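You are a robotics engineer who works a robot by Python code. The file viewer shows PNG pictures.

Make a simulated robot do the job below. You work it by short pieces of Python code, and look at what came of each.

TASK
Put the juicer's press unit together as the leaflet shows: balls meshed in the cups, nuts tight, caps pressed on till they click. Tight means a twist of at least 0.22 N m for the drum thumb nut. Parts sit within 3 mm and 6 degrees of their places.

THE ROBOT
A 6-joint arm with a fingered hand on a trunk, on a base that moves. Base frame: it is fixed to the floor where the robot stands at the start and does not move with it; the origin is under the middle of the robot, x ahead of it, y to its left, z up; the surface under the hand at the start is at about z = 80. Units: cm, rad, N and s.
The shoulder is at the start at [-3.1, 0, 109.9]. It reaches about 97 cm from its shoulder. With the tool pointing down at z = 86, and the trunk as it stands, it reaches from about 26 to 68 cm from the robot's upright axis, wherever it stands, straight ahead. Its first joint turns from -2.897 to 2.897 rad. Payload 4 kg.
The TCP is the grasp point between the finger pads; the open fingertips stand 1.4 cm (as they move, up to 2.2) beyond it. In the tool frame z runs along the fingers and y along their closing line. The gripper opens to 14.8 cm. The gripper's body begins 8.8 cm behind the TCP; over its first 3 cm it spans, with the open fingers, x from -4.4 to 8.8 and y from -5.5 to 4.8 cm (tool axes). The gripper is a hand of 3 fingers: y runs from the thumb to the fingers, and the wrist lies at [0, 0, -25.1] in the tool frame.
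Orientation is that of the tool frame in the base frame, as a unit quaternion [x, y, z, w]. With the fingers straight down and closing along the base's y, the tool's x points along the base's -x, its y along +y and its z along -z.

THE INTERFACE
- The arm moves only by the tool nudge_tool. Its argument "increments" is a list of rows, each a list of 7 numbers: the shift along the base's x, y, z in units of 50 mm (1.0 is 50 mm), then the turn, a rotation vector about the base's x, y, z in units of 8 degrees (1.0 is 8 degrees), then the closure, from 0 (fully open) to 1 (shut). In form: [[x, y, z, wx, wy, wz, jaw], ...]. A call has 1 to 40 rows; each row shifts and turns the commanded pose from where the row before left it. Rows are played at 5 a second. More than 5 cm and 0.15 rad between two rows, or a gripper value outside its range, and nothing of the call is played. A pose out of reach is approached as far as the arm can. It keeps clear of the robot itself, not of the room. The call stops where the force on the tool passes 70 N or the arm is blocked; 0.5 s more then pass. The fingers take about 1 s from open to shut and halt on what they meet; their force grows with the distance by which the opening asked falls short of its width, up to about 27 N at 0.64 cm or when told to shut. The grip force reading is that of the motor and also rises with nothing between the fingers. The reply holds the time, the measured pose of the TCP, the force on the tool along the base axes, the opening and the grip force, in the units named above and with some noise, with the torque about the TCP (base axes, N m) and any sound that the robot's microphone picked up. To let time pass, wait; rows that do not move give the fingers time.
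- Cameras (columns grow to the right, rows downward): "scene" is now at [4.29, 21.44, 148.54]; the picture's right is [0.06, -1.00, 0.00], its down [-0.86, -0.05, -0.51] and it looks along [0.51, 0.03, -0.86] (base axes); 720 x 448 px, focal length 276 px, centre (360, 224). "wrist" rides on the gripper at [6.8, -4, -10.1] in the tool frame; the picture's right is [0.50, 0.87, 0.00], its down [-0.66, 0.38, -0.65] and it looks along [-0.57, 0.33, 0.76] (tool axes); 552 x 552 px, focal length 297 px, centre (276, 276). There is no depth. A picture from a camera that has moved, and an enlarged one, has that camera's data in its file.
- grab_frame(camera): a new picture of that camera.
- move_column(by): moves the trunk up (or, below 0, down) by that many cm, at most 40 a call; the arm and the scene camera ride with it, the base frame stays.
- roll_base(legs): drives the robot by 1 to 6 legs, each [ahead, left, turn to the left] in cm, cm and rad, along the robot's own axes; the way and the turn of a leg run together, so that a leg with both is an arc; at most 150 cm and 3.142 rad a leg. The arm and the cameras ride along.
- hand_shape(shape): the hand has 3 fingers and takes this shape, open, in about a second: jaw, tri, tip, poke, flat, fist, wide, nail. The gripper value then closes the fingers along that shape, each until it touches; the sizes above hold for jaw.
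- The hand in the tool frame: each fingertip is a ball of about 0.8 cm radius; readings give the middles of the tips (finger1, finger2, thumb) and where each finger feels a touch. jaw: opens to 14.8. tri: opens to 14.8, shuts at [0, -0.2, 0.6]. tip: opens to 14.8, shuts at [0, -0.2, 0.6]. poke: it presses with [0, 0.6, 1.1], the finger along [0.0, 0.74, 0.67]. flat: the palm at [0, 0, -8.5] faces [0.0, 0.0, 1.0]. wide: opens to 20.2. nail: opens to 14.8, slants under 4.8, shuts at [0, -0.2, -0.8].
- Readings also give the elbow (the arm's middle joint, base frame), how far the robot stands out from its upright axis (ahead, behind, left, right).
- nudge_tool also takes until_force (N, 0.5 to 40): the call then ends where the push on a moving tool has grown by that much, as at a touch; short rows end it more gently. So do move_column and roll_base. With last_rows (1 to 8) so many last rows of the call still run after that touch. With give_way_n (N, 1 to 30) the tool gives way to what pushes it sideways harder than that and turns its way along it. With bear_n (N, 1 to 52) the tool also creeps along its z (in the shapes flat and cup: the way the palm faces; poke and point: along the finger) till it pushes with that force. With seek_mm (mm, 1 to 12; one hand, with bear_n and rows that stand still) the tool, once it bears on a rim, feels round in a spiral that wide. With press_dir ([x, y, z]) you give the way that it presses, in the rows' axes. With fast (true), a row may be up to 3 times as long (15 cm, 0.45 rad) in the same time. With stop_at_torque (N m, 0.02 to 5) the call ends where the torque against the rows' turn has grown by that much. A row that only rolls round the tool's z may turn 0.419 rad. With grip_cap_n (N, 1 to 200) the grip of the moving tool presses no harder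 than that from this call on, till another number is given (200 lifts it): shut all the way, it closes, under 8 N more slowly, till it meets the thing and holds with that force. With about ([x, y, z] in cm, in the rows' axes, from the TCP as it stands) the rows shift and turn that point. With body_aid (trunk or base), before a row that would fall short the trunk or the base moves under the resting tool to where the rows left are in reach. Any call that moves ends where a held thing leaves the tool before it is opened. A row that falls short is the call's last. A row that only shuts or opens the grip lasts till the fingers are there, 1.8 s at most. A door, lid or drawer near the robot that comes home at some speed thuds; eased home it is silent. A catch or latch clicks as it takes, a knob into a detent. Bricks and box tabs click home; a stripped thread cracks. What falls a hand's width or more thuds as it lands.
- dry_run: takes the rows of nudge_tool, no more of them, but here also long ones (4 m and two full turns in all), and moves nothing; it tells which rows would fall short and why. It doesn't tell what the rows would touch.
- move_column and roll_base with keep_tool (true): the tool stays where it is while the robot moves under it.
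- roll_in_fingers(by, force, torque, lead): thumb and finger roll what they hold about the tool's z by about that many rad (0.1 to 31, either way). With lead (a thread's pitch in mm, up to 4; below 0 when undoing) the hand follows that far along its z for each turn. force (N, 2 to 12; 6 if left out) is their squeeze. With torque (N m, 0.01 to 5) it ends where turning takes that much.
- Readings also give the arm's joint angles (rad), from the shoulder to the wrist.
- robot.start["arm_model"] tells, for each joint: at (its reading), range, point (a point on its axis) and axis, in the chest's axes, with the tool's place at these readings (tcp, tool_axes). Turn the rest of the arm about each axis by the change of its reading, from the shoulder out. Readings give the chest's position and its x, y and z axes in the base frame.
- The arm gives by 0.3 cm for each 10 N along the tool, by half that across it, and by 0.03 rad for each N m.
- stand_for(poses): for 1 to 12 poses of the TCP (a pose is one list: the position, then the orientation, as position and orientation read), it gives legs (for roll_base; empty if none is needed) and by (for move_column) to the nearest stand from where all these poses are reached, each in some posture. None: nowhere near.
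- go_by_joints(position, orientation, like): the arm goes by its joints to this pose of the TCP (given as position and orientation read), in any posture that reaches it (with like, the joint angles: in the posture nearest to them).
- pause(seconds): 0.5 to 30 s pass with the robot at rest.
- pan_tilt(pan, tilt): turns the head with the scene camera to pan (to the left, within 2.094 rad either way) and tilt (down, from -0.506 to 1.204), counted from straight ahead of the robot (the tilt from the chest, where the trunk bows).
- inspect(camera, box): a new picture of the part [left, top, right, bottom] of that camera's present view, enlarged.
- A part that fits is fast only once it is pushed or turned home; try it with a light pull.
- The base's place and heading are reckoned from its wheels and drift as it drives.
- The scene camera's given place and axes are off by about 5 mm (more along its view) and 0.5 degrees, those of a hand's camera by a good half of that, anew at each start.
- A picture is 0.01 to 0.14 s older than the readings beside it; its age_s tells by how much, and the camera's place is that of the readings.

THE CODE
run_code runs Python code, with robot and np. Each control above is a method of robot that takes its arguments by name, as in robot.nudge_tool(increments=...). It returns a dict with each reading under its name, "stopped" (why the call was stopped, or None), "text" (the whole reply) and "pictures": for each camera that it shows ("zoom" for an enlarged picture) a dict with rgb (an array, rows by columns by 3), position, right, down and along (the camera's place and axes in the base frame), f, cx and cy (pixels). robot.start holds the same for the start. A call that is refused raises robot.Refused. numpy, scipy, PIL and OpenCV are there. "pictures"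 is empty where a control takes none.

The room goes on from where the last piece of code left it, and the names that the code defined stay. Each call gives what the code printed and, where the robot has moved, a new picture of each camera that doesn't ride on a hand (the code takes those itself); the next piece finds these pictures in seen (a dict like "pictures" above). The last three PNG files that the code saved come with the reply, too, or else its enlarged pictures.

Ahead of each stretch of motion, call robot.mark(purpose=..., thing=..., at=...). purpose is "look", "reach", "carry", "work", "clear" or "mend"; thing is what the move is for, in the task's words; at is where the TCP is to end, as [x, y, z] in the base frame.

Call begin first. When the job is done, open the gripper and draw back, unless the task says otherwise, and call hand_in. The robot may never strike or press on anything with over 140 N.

Request:
begin()

```text
The code runs in /workdir/runs/start0.
time_s: 0.0
position: [36.12, -18.59, 113.29]
orientation: [0.0, 1.0, 0.0, 0.0]
contact_force: [0.6, -0.4, 0.4]
wrist_torque: [0.0, 0.0, 0.0]
grip_width: 14.8
grip_force: 0.0
shape: jaw
fingertips: [[7.13, 4.15, 0.59], [-7.01, 4.09, 0.61], [0.08, -8.22, 0.65]]
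joint angles: [0.496, 0.019, 0.0, 1.752, 0.077, 1.236, -2.086]
elbow: [6.63, -1.95, 146.36]
trunk travel left (down, up): [-25.1, 6.6]
robot x, y, heading: [0.39, -0.13, 0.003]
stands out: [44.5, 29.2, 33.3, 27.7]
chest position: [-5.96, -0.07, 110.4]
chest axes: [[0.9882, 0.0, -0.1533], [0.0, 1.0, 0.0], [0.1533, 0.0, 0.9882]]
head pan, tilt: [0.065, 1.035]
at 0 s; pictures: scene
```

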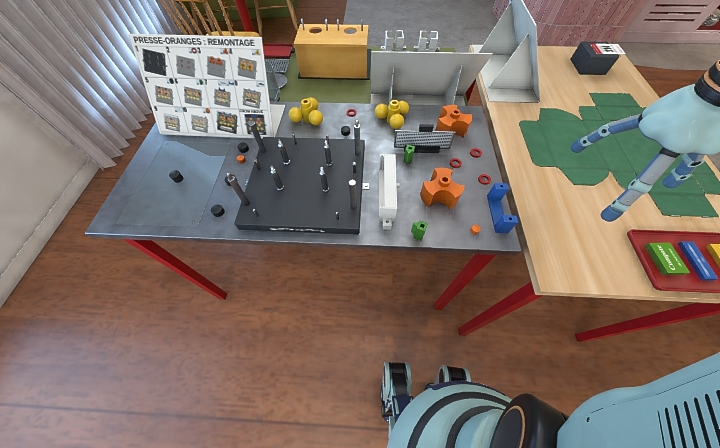

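```python
from PIL import Image
import json
print({k:(v if k!='pictures' else None) for k,v in robot.start.items() if k not in ('text',)})
r=robot.inspect(camera='scene',box=[125,30,285,145])
r=robot.inspect(camera='scene',box=[220,90,390,240])
r=robot.inspect(camera='scene',box=[360,90,530,250])
print(r['text'])
```

```text
{'stopped': None, 'time_s': 0.0, 'position': [36.12, -18.59, 113.29], 'orientation': [0.0, 1.0, 0.0, 0.0], 'contact_force': [0.6, -0.4, 0.4], 'wrist_torque': [0.0, 0.0, 0.0], 'grip_width': 14.8, 'grip_force': 0.0, 'shape': 'jaw', 'fingertips': [[7.13, 4.15, 0.59], [-7.01, 4.09, 0.61], [0.08, -8.22, 0.65]], 'joint angles': [0.496, 0.019, 0.0, 1.752, 0.077, 1.236, -2.086], 'elbow': [6.63, -1.95, 146.36], 'trunk travel left (down, up)': [-25.1, 6.6], 'robot x, y, heading': [0.39, -0.13, 0.003], 'stands out': [44.5, 29.2, 33.3, 27.7], 'chest position': [-5.96, -0.07, 110.4], 'chest axes': [[0.9882, 0.0, -0.1533], [0.0, 1.0, 0.0], [0.1533, 0.0, 0.9882]], 'head pan, tilt': [0.065, 1.035], 'pictures': None, 'arm_model': {'at': [0.49498, 0.01885, 0.0, 1.75283, 0.07732, 1.23517, -2.08637], 'range': [[-2.86234, 2.86234], [-1.46608, 2.05949], [0.0, 0.0], [0.03491, 2.56563], [-2.86234, 2.86234], [-2.00713, 2.00713], [-3.00197, 3.00197]], 'point': [[3.0, 0.0, -16.75], [3.0, 0.0, 0.0], [3.19, -0.1, 11.23], [6.97, -2.14, 37.36], [17.17, -7.65, 38.88], [37.43, -18.58, 34.19], [38.51, -18.58, 27.27]], 'axis': [[0.0, 0.0, -1.0], [0.4749, 0.88, 0.0], [0.0, 0.0, 0.0], [0.4749, 0.88, 0.0], [0.8623, -0.4654, -0.1996], [0.4871, 0.8701, 0.0757], [0.1534, 0.0001, -0.9882]], 'slides': [False, False, False, False, False, False, False], 'tcp': [41.28, -18.58, 9.42], 'tool_axes': [[-0.9882, -0.0001, -0.1534], [-0.0001, 1.0, 0.0001], [0.1534, 0.0001, -0.9882]]}}
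2.80 times; it has an f, cx and cy of its own
at 0 s; pictures: 002_zoom.png, 003_zoom.png, 004_zoom.png
```

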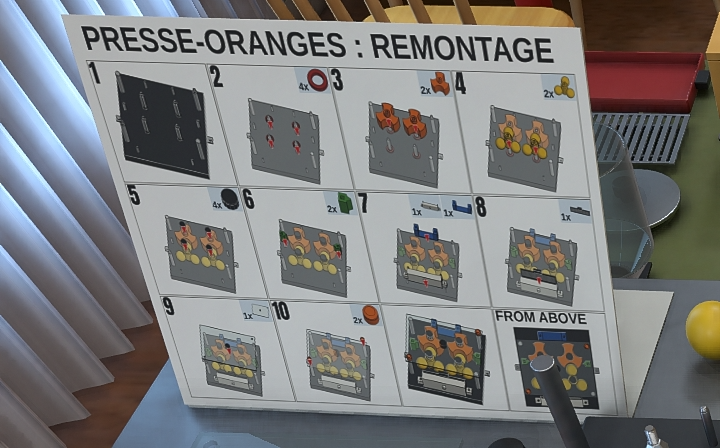

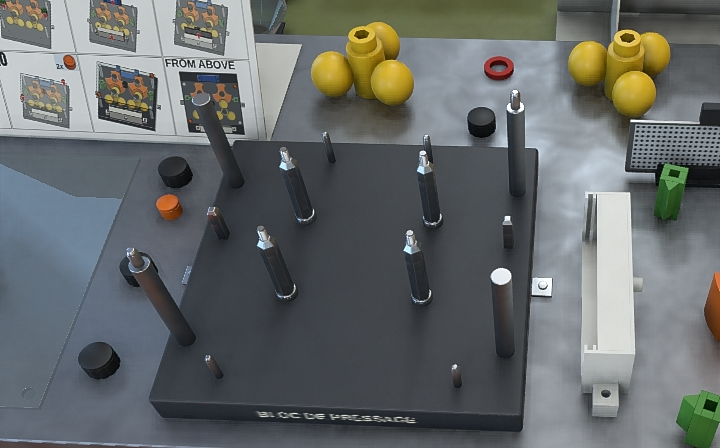

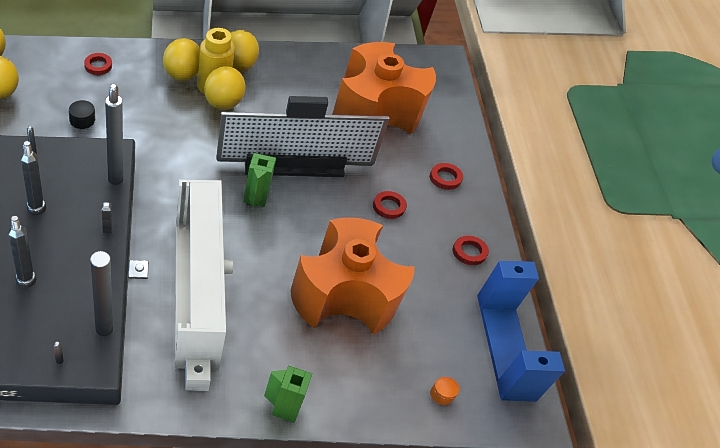

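```python
import cv2
def zoom(box,cam='scene',name=None,scale=1):
    r=robot.inspect(camera=cam,box=[int(b) for b in box])
    p=r['pictures']['zoom']
    if name:
        im=Image.fromarray(p['rgb'])
        if scale!=1: im=im.resize((int(im.width*scale),int(im.height*scale)),Image.LANCZOS)
        im.save(name)
    return p
a=zoom([138,44,210,89],name='a.png',scale=2)
b=zoom([200,44,272,89],name='b.png',scale=2)
c=zoom([146,74,218,119],name='c.png',scale=2)
print(a['rgb'].shape,a['f'])
```

```text
(448, 720, 3) 2744.5
at 0 s; pictures: a.png, b.png, c.png
```

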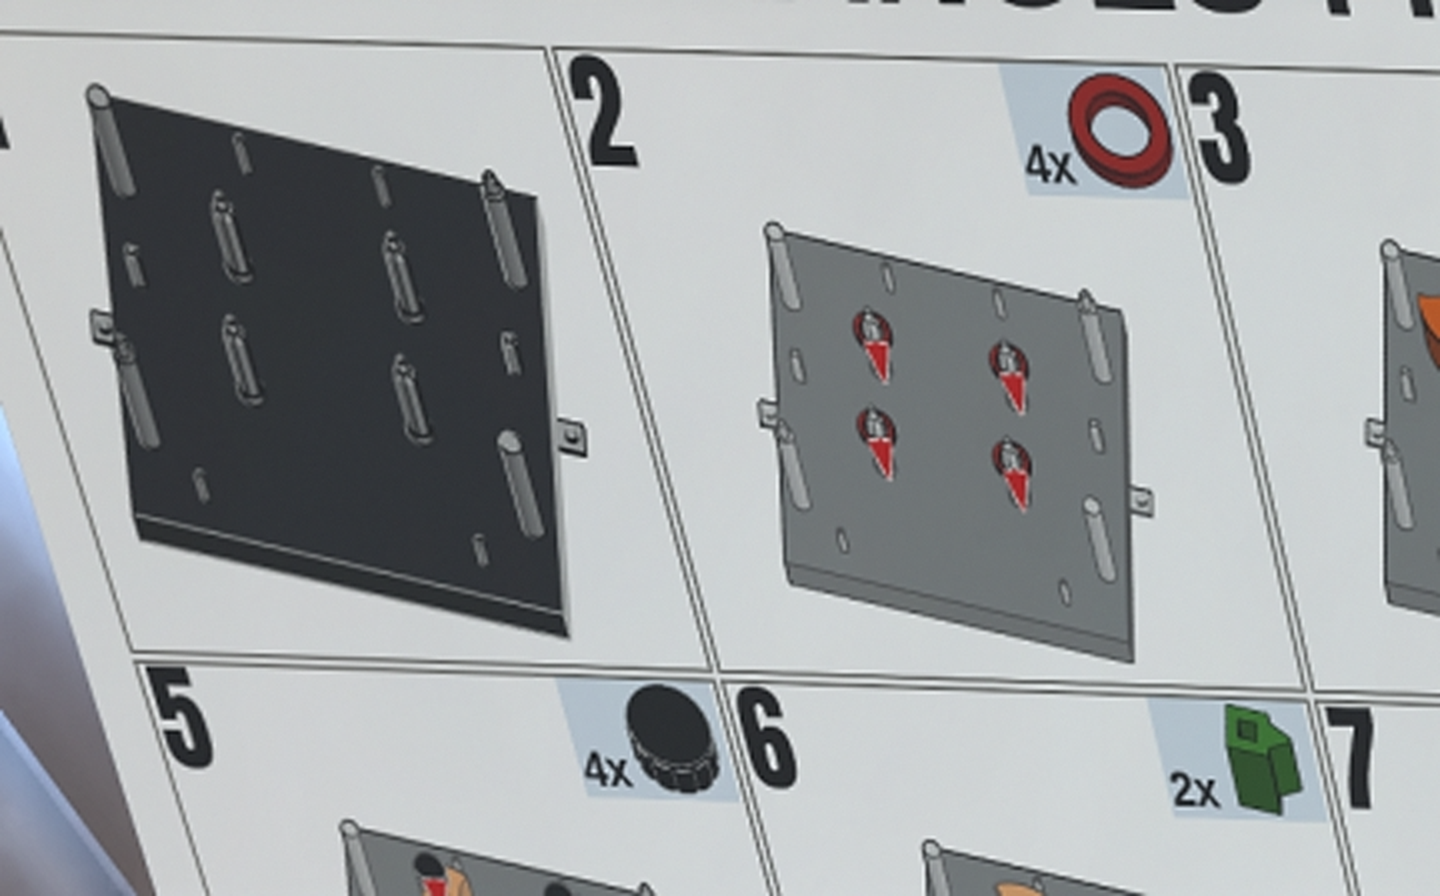

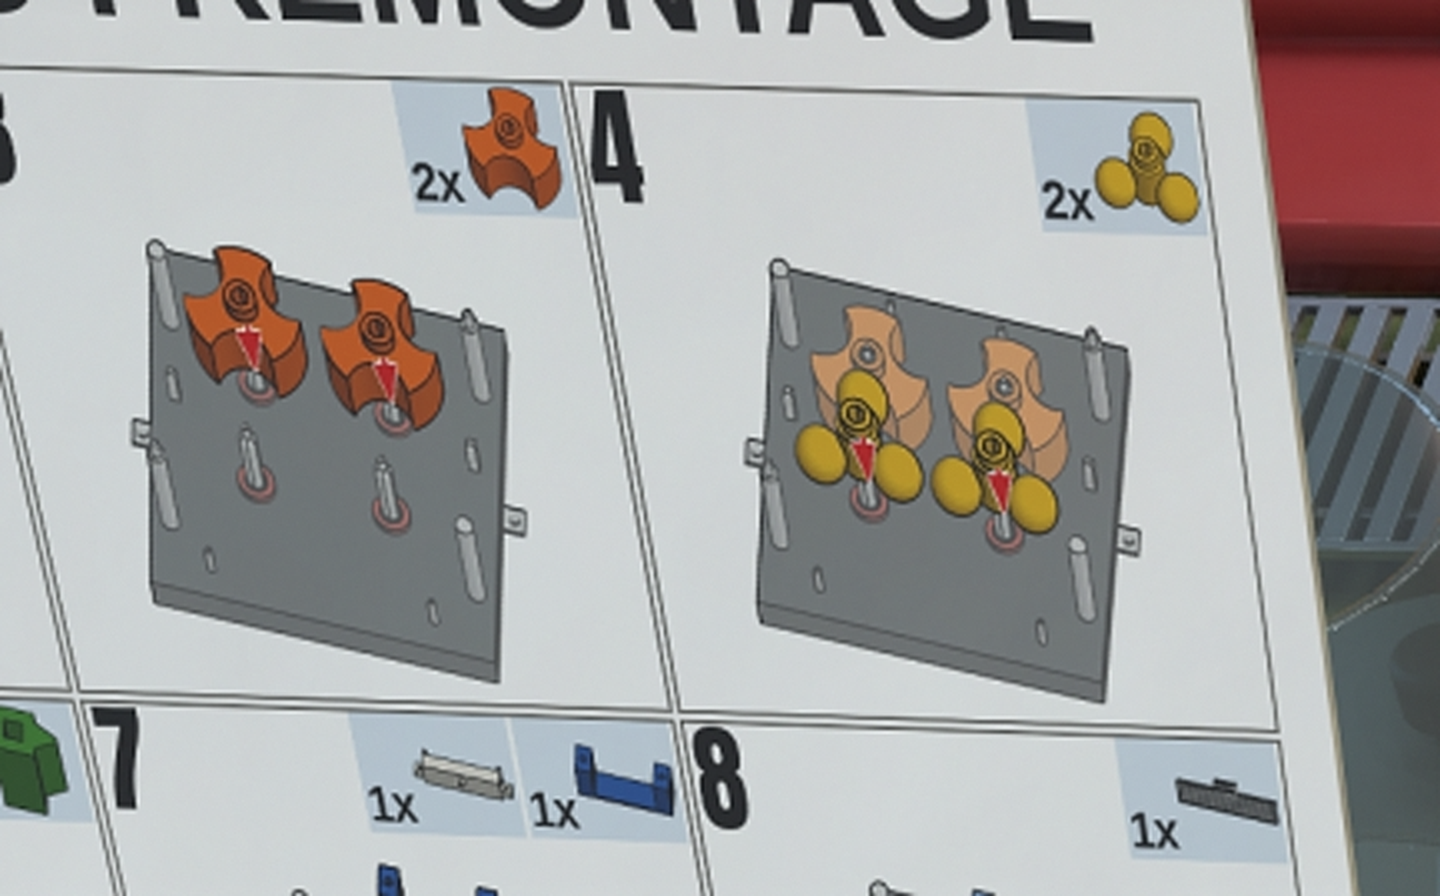

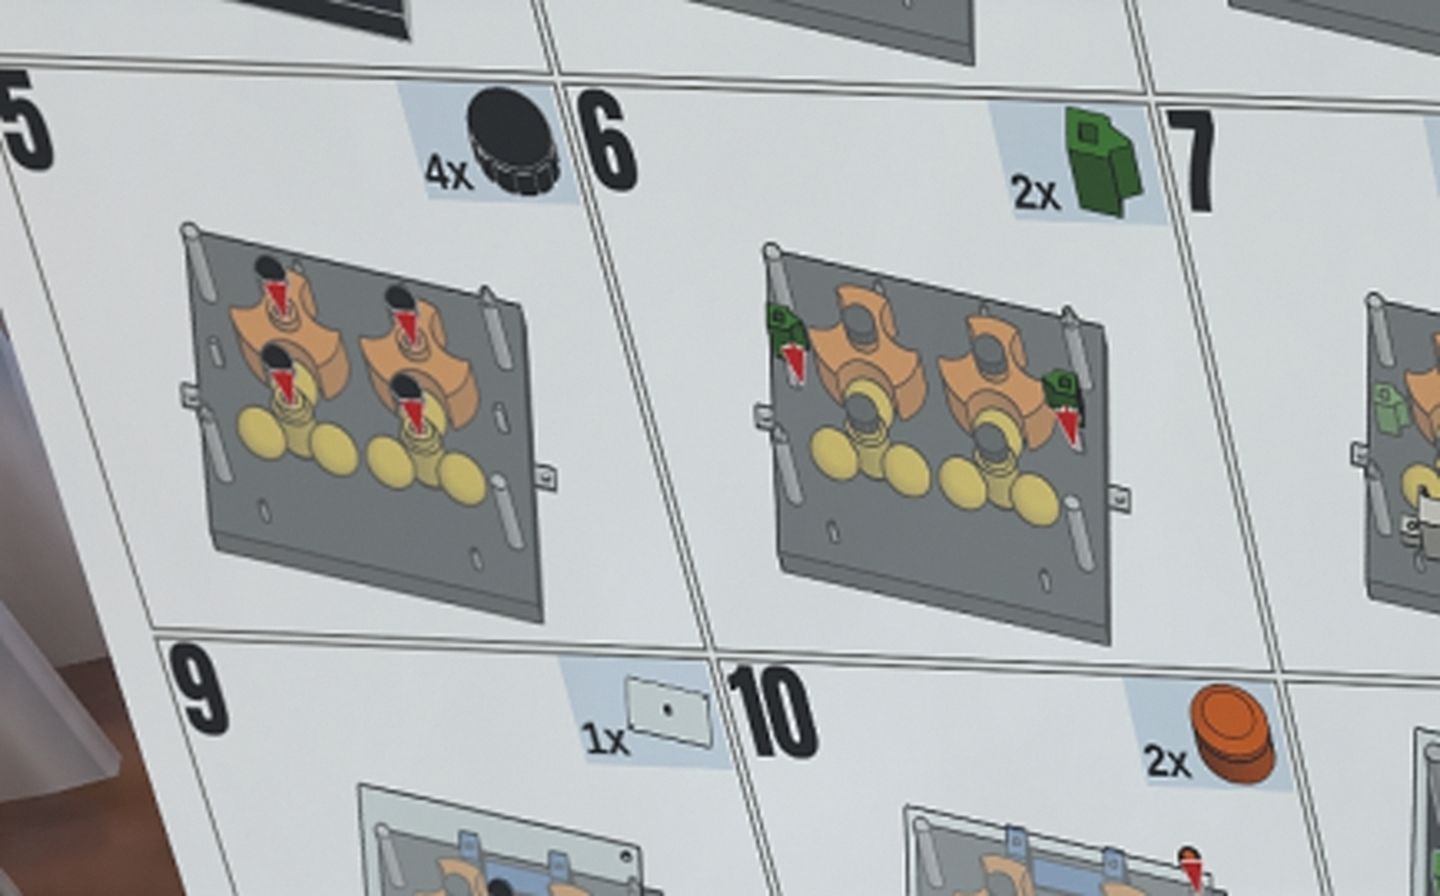

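```python
a=zoom([202,74,274,119],name='a.png',scale=2)
b=zoom([154,98,218,138],name='b.png',scale=2)
c=zoom([210,98,274,138],name='c.png',scale=2)
```

```text
at 0 s; pictures: a.png, b.png, c.png
```

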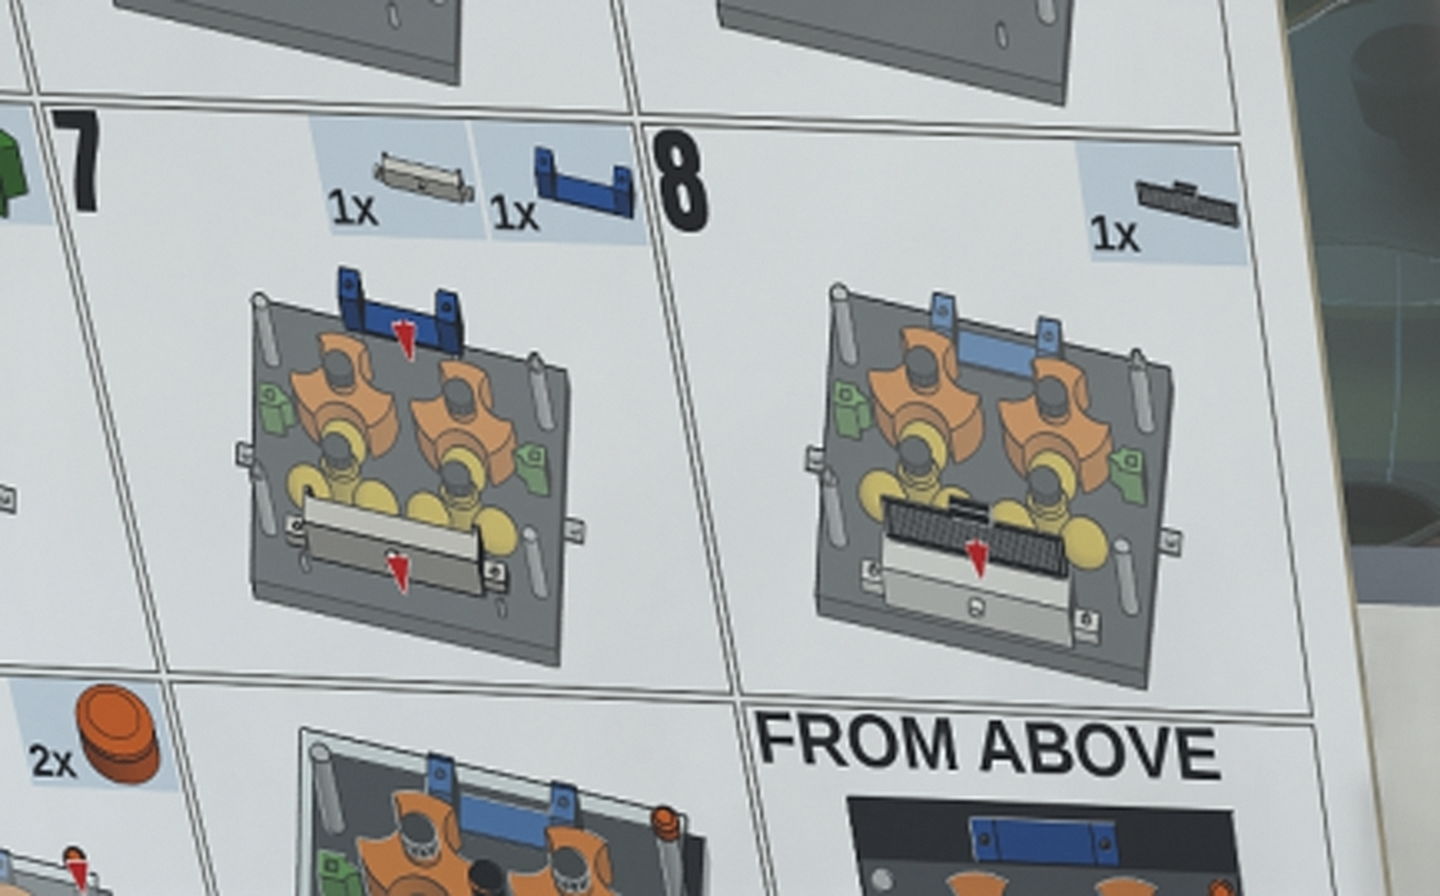

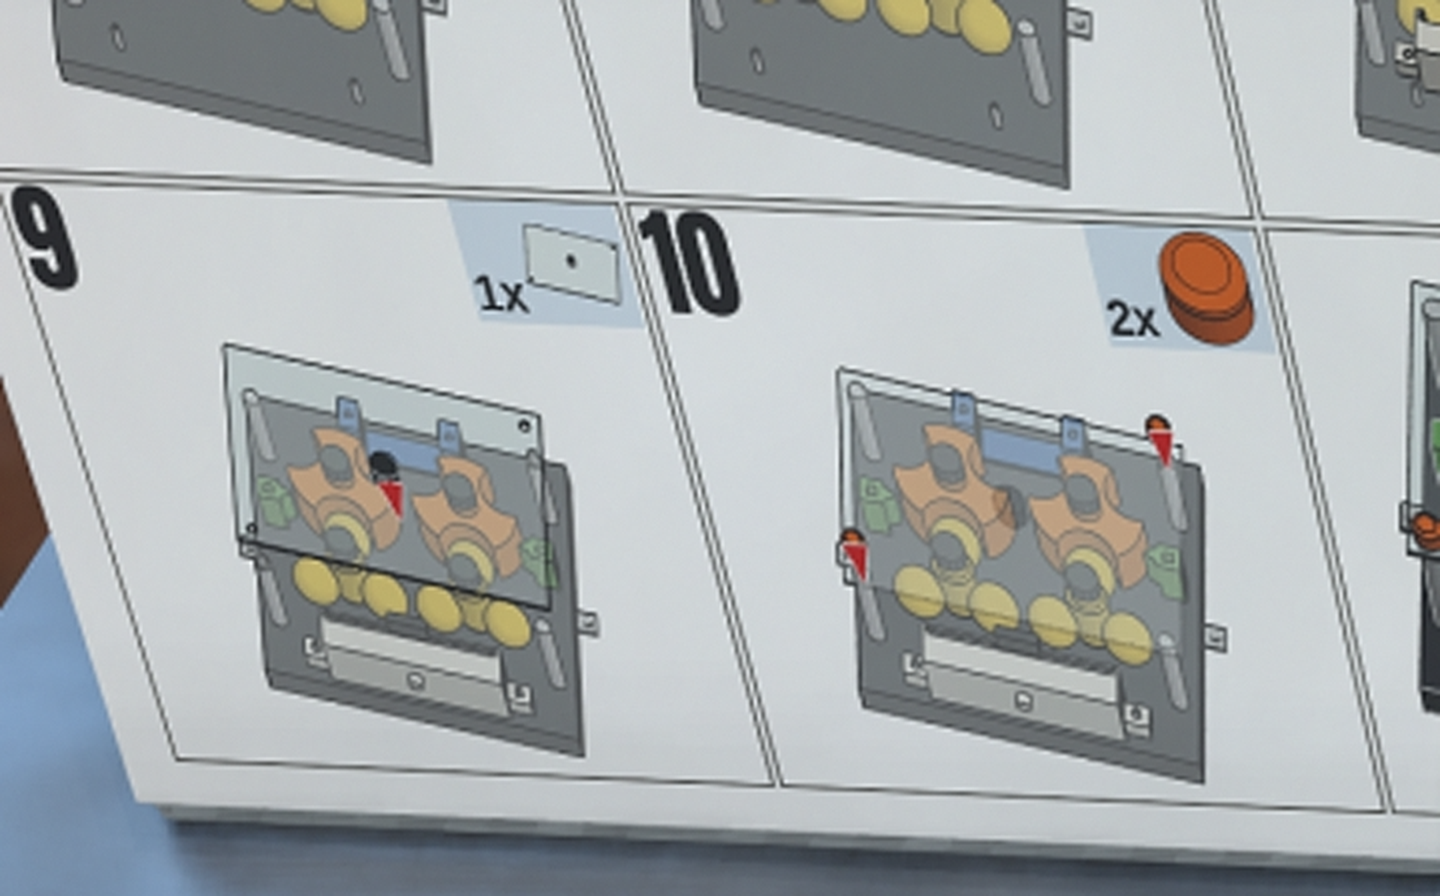

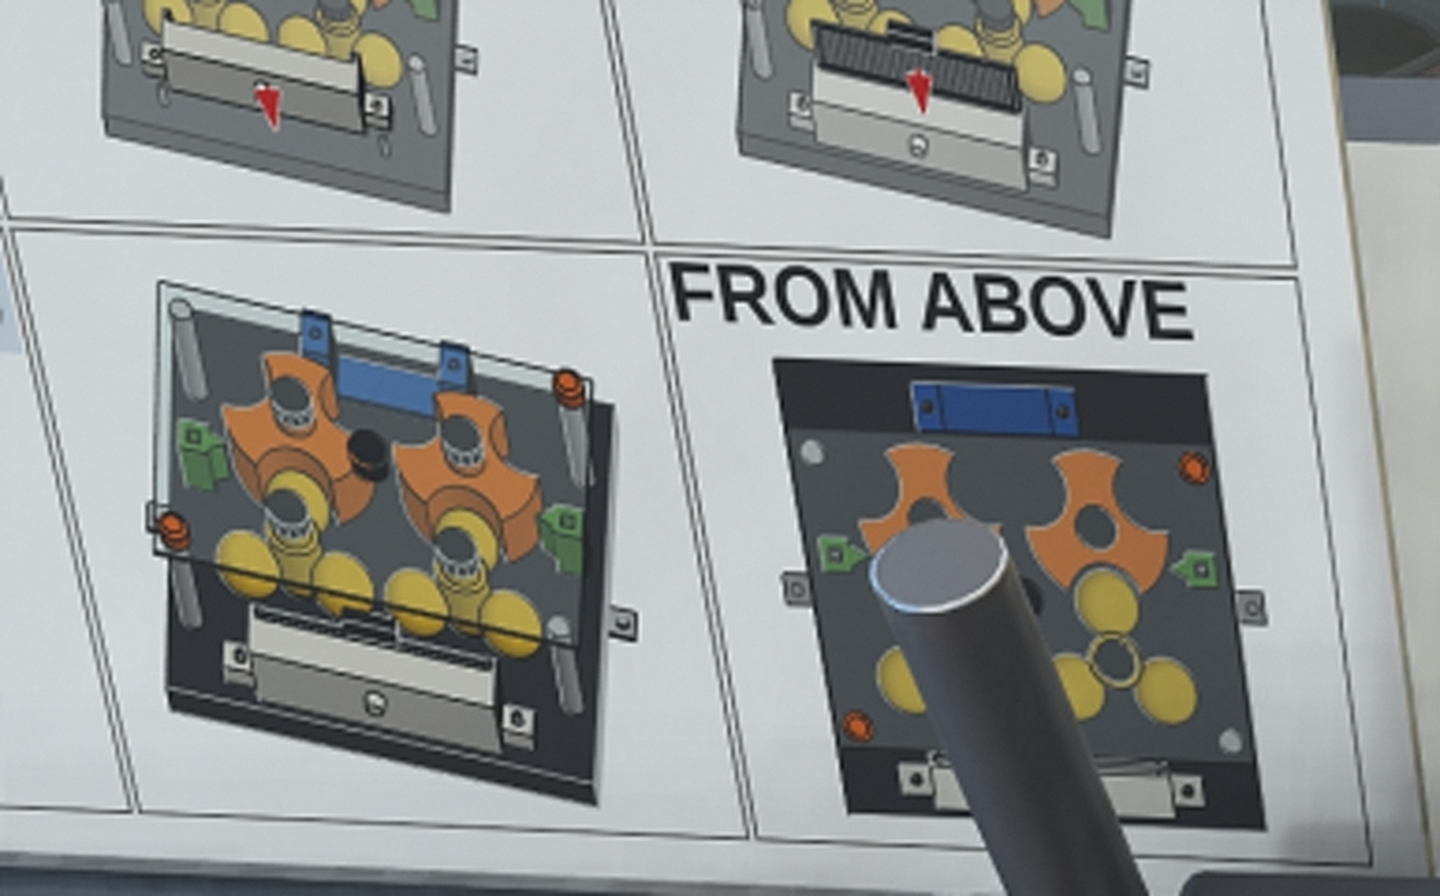

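```python
Z={}
Z['b1']=zoom([215,115,335,190],name='a.png',scale=2)
Z['b2']=zoom([280,110,400,185],name='b.png',scale=2)
Z['b3']=zoom([205,165,325,240],name='c.png',scale=2)
for k,p in Z.items(): print(k,{q:p[q] for q in p if q!='rgb'})
```

```text
b1 {'position': array([  4.29,  21.44, 148.54]), 'right': array([ 0.0637, -0.998 ,  0.    ]), 'down': array([-0.8579, -0.0547, -0.5109]), 'along': array([ 0.5099,  0.0325, -0.8596]), 'f': 1646.7, 'cx': 867.7, 'cy': 651.1, 'age_s': 0.042}
b2 {'position': array([  4.29,  21.44, 148.54]), 'right': array([ 0.0637, -0.998 ,  0.    ]), 'down': array([-0.8579, -0.0547, -0.5109]), 'along': array([ 0.5099,  0.0325, -0.8596]), 'f': 1646.7, 'cx': 479.5, 'cy': 681.0, 'age_s': 0.042}
b3 {'position': array([  4.29,  21.44, 148.54]), 'right': array([ 0.0637, -0.998 ,  0.    ]), 'down': array([-0.8579, -0.0547, -0.5109]), 'along': array([ 0.5099,  0.0325, -0.8596]), 'f': 1646.7, 'cx': 927.5, 'cy': 352.4, 'age_s': 0.042}
at 0 s; pictures: a.png, b.png, c.png
```

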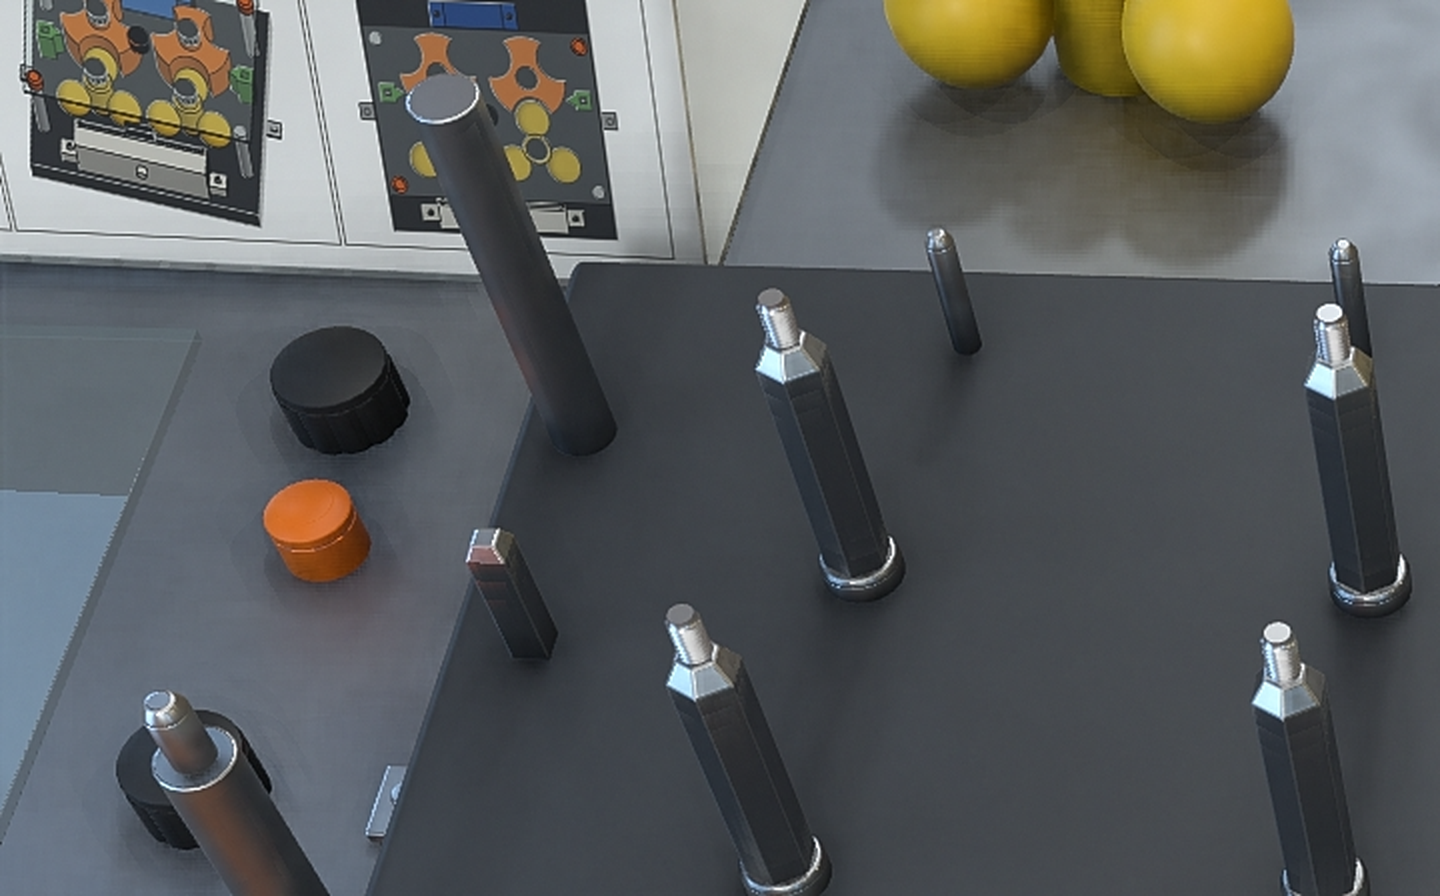

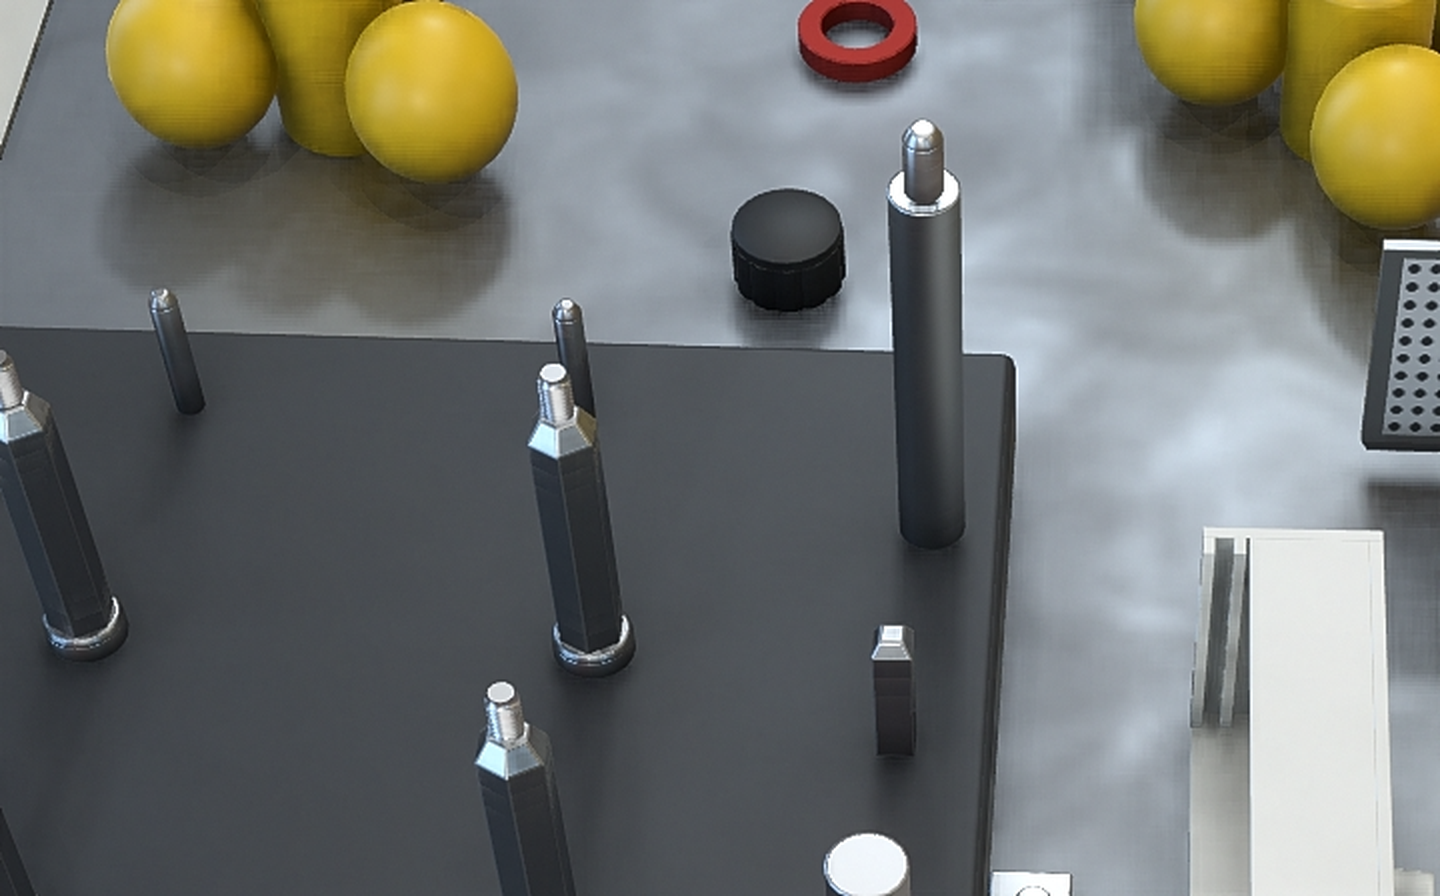

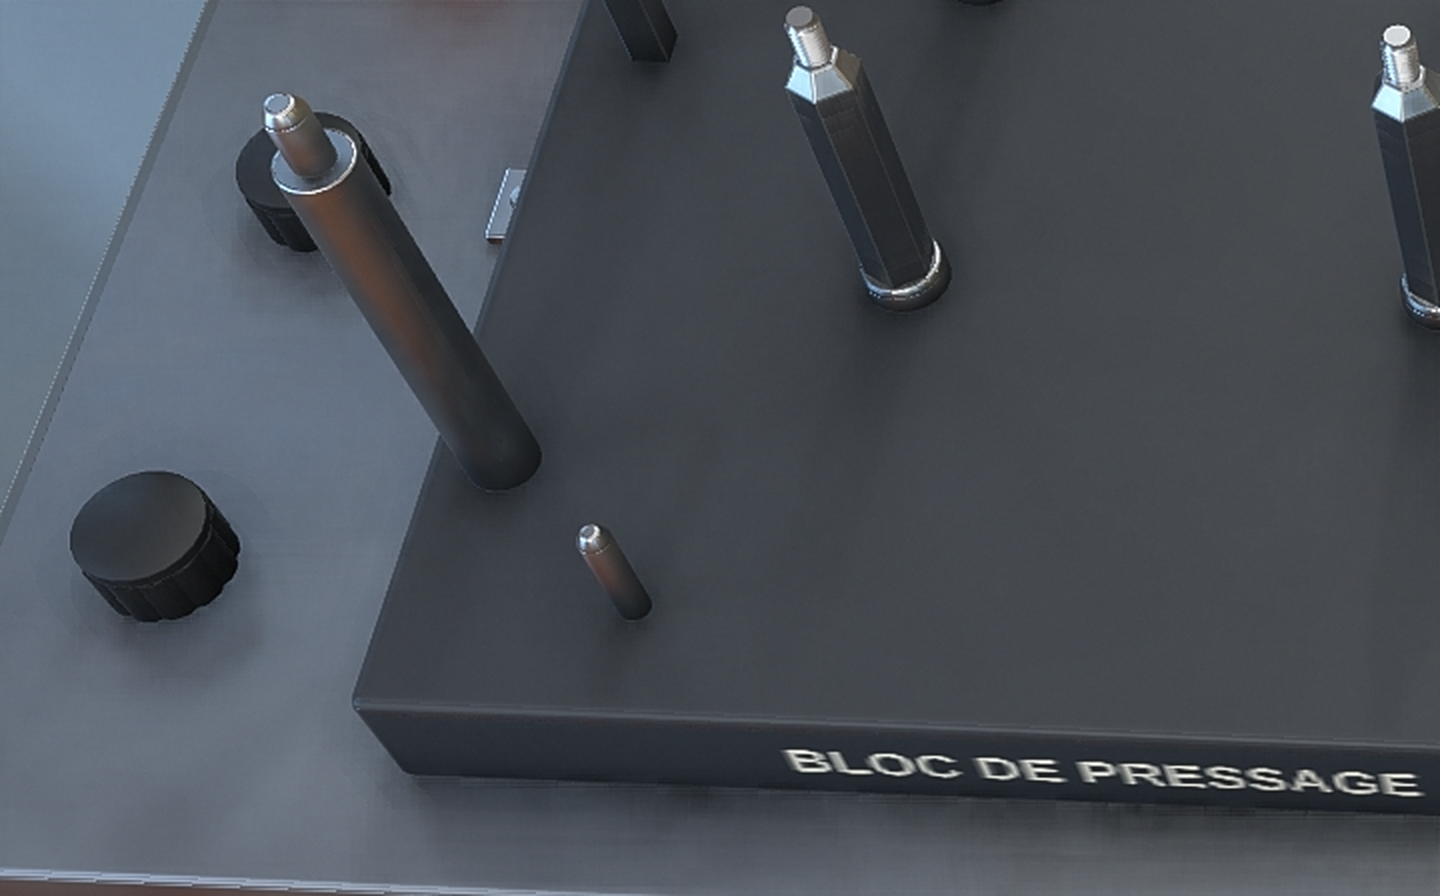

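```python
Z['b4']=zoom([300,165,420,240],name='a.png',scale=2)
Z['r1']=zoom([370,95,490,170],name='b.png',scale=2)
Z['r2']=zoom([402,165,522,240],name='c.png',scale=2)
for k,p in Z.items(): print(k,{q:p[q] for q in p if q in('f','cx','cy')})
```

```text
b1 {'f': 1646.7, 'cx': 867.7, 'cy': 651.1}
b2 {'f': 1646.7, 'cx': 479.5, 'cy': 681.0}
b3 {'f': 1646.7, 'cx': 927.5, 'cy': 352.4}
b4 {'f': 1646.7, 'cx': 360.0, 'cy': 352.4}
r1 {'f': 1646.7, 'cx': -58.1, 'cy': 770.6}
r2 {'f': 1646.7, 'cx': -249.3, 'cy': 352.4}
at 0 s; pictures: a.png, b.png, c.png
```

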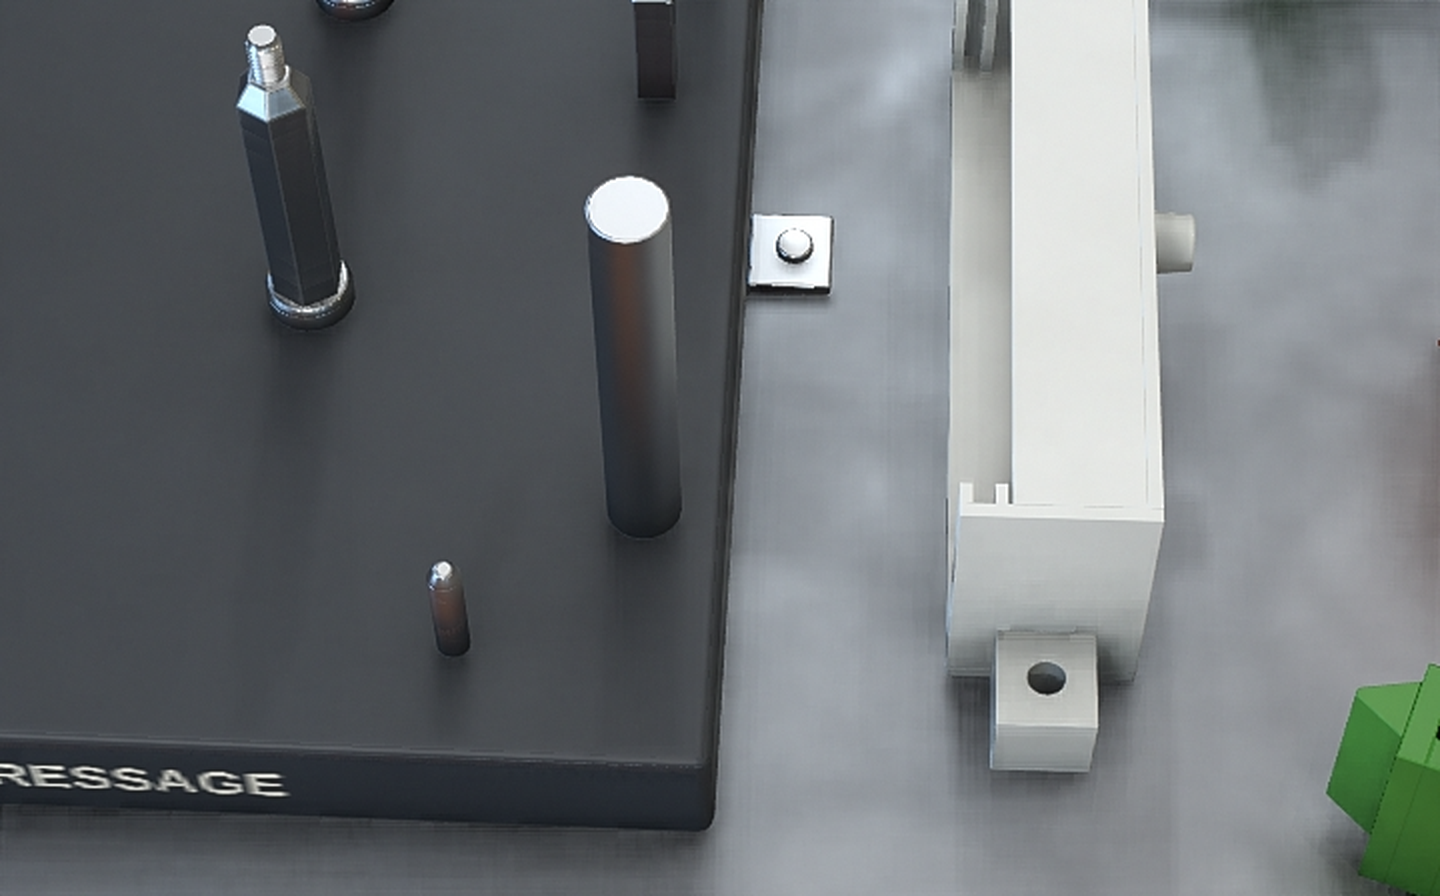

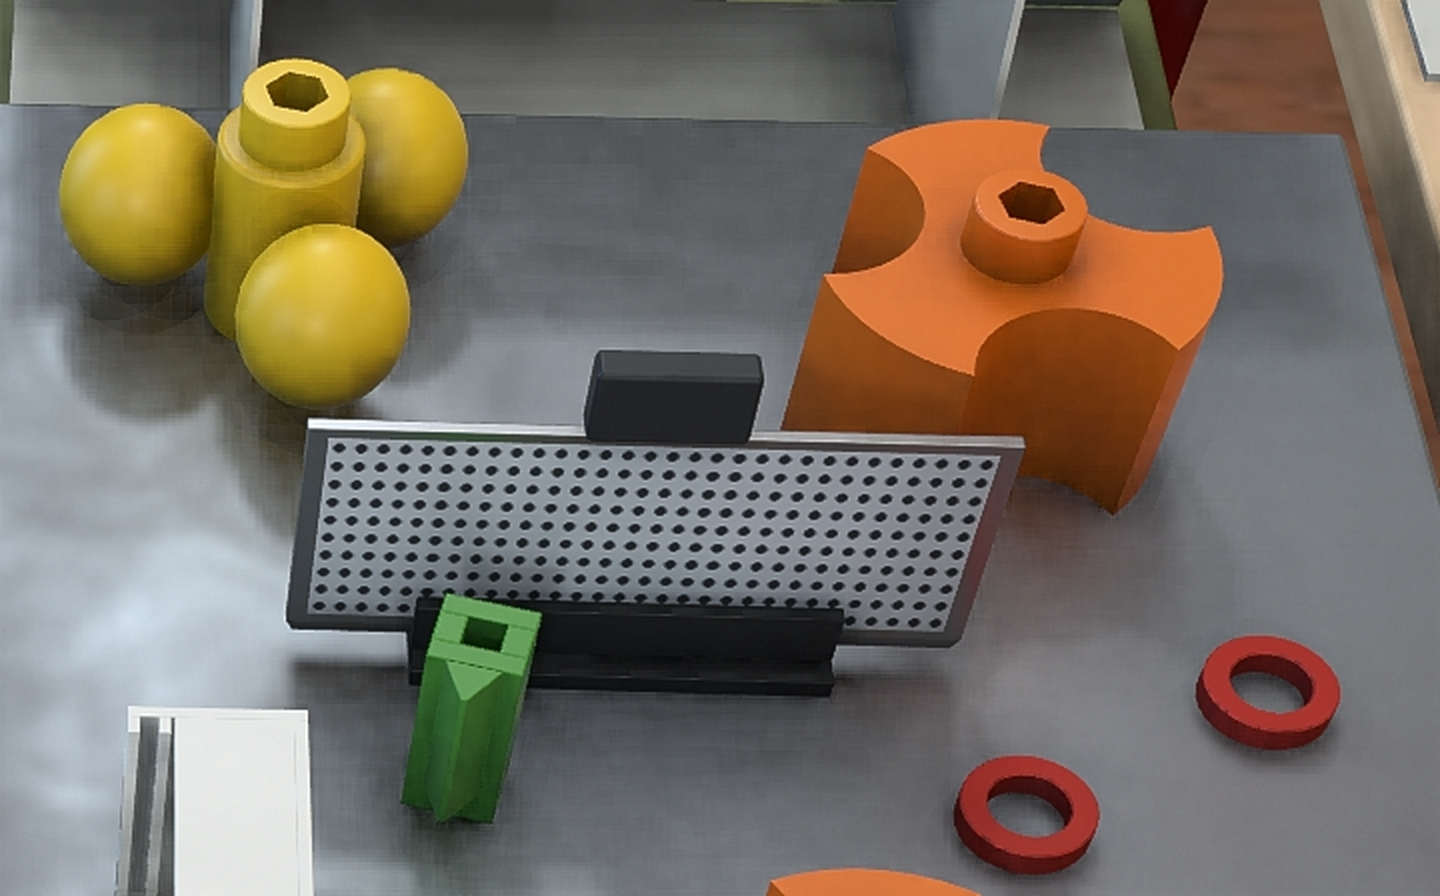

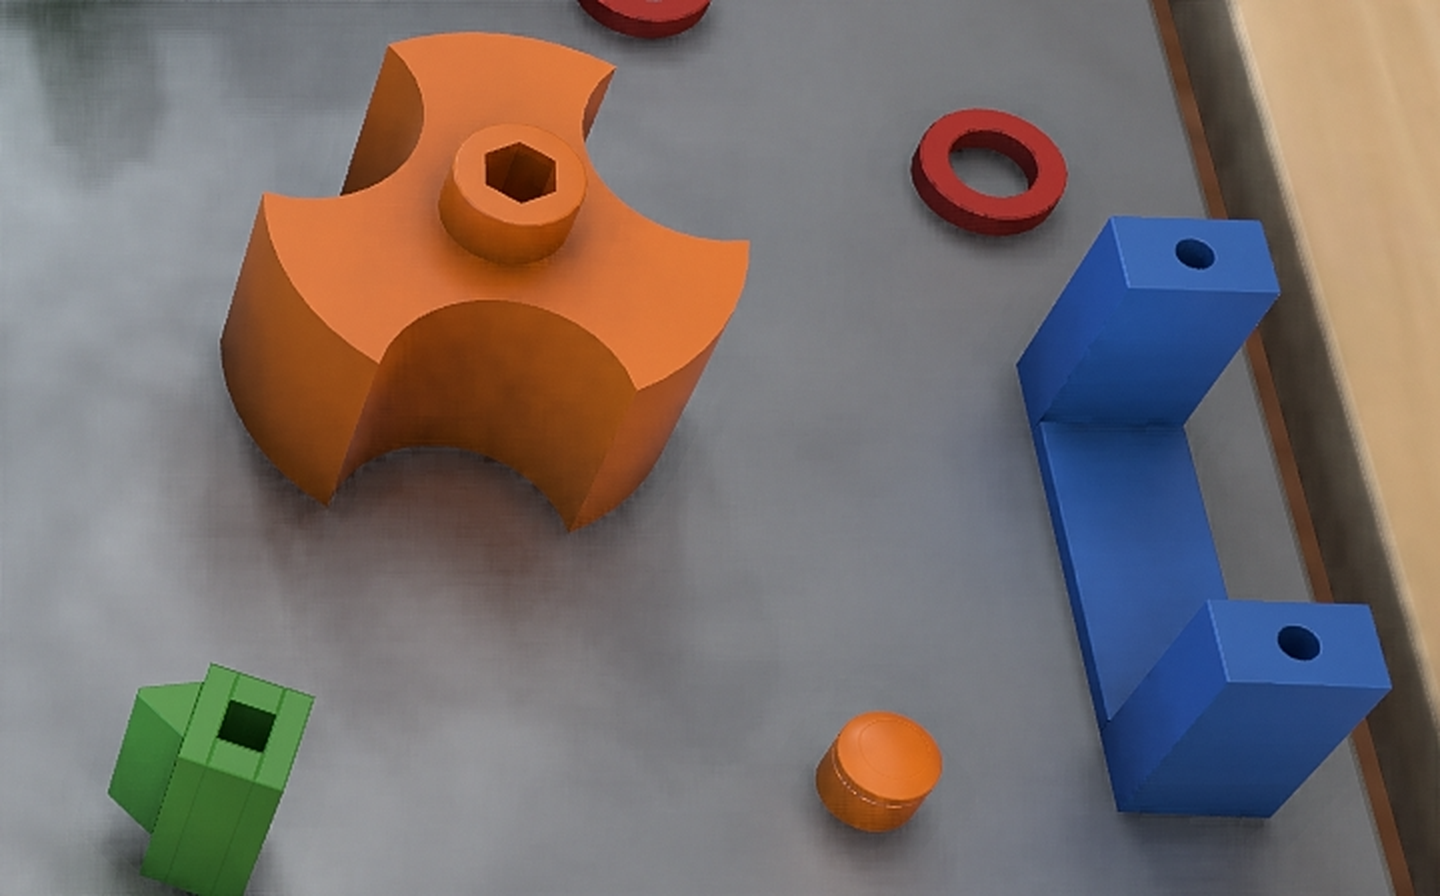

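```python
Z['l1']=zoom([80,128,260,240],name='a.png',scale=2)
Z['k1']=zoom([270,75,390,150],name='b.png',scale=2)
Z['k2']=zoom([360,10,560,134],name='c.png',scale=2)
for k,p in Z.items(): print(k,{q:p[q] for q in p if q in('f','cx','cy')})
```

```text
b1 {'f': 1646.7, 'cx': 867.7, 'cy': 651.1}
b2 {'f': 1646.7, 'cx': 479.5, 'cy': 681.0}
b3 {'f': 1646.7, 'cx': 927.5, 'cy': 352.4}
b4 {'f': 1646.7, 'cx': 360.0, 'cy': 352.4}
r1 {'f': 1646.7, 'cx': -58.1, 'cy': 770.6}
r2 {'f': 1646.7, 'cx': -249.3, 'cy': 352.4}
l1 {'f': 1102.7, 'cx': 1120.0, 'cy': 384.0}
k1 {'f': 1646.7, 'cx': 539.2, 'cy': 890.0}
k2 {'f': 992.4, 'cx': 0.0, 'cy': 771.2}
at 0 s; pictures: a.png, b.png, c.png
```

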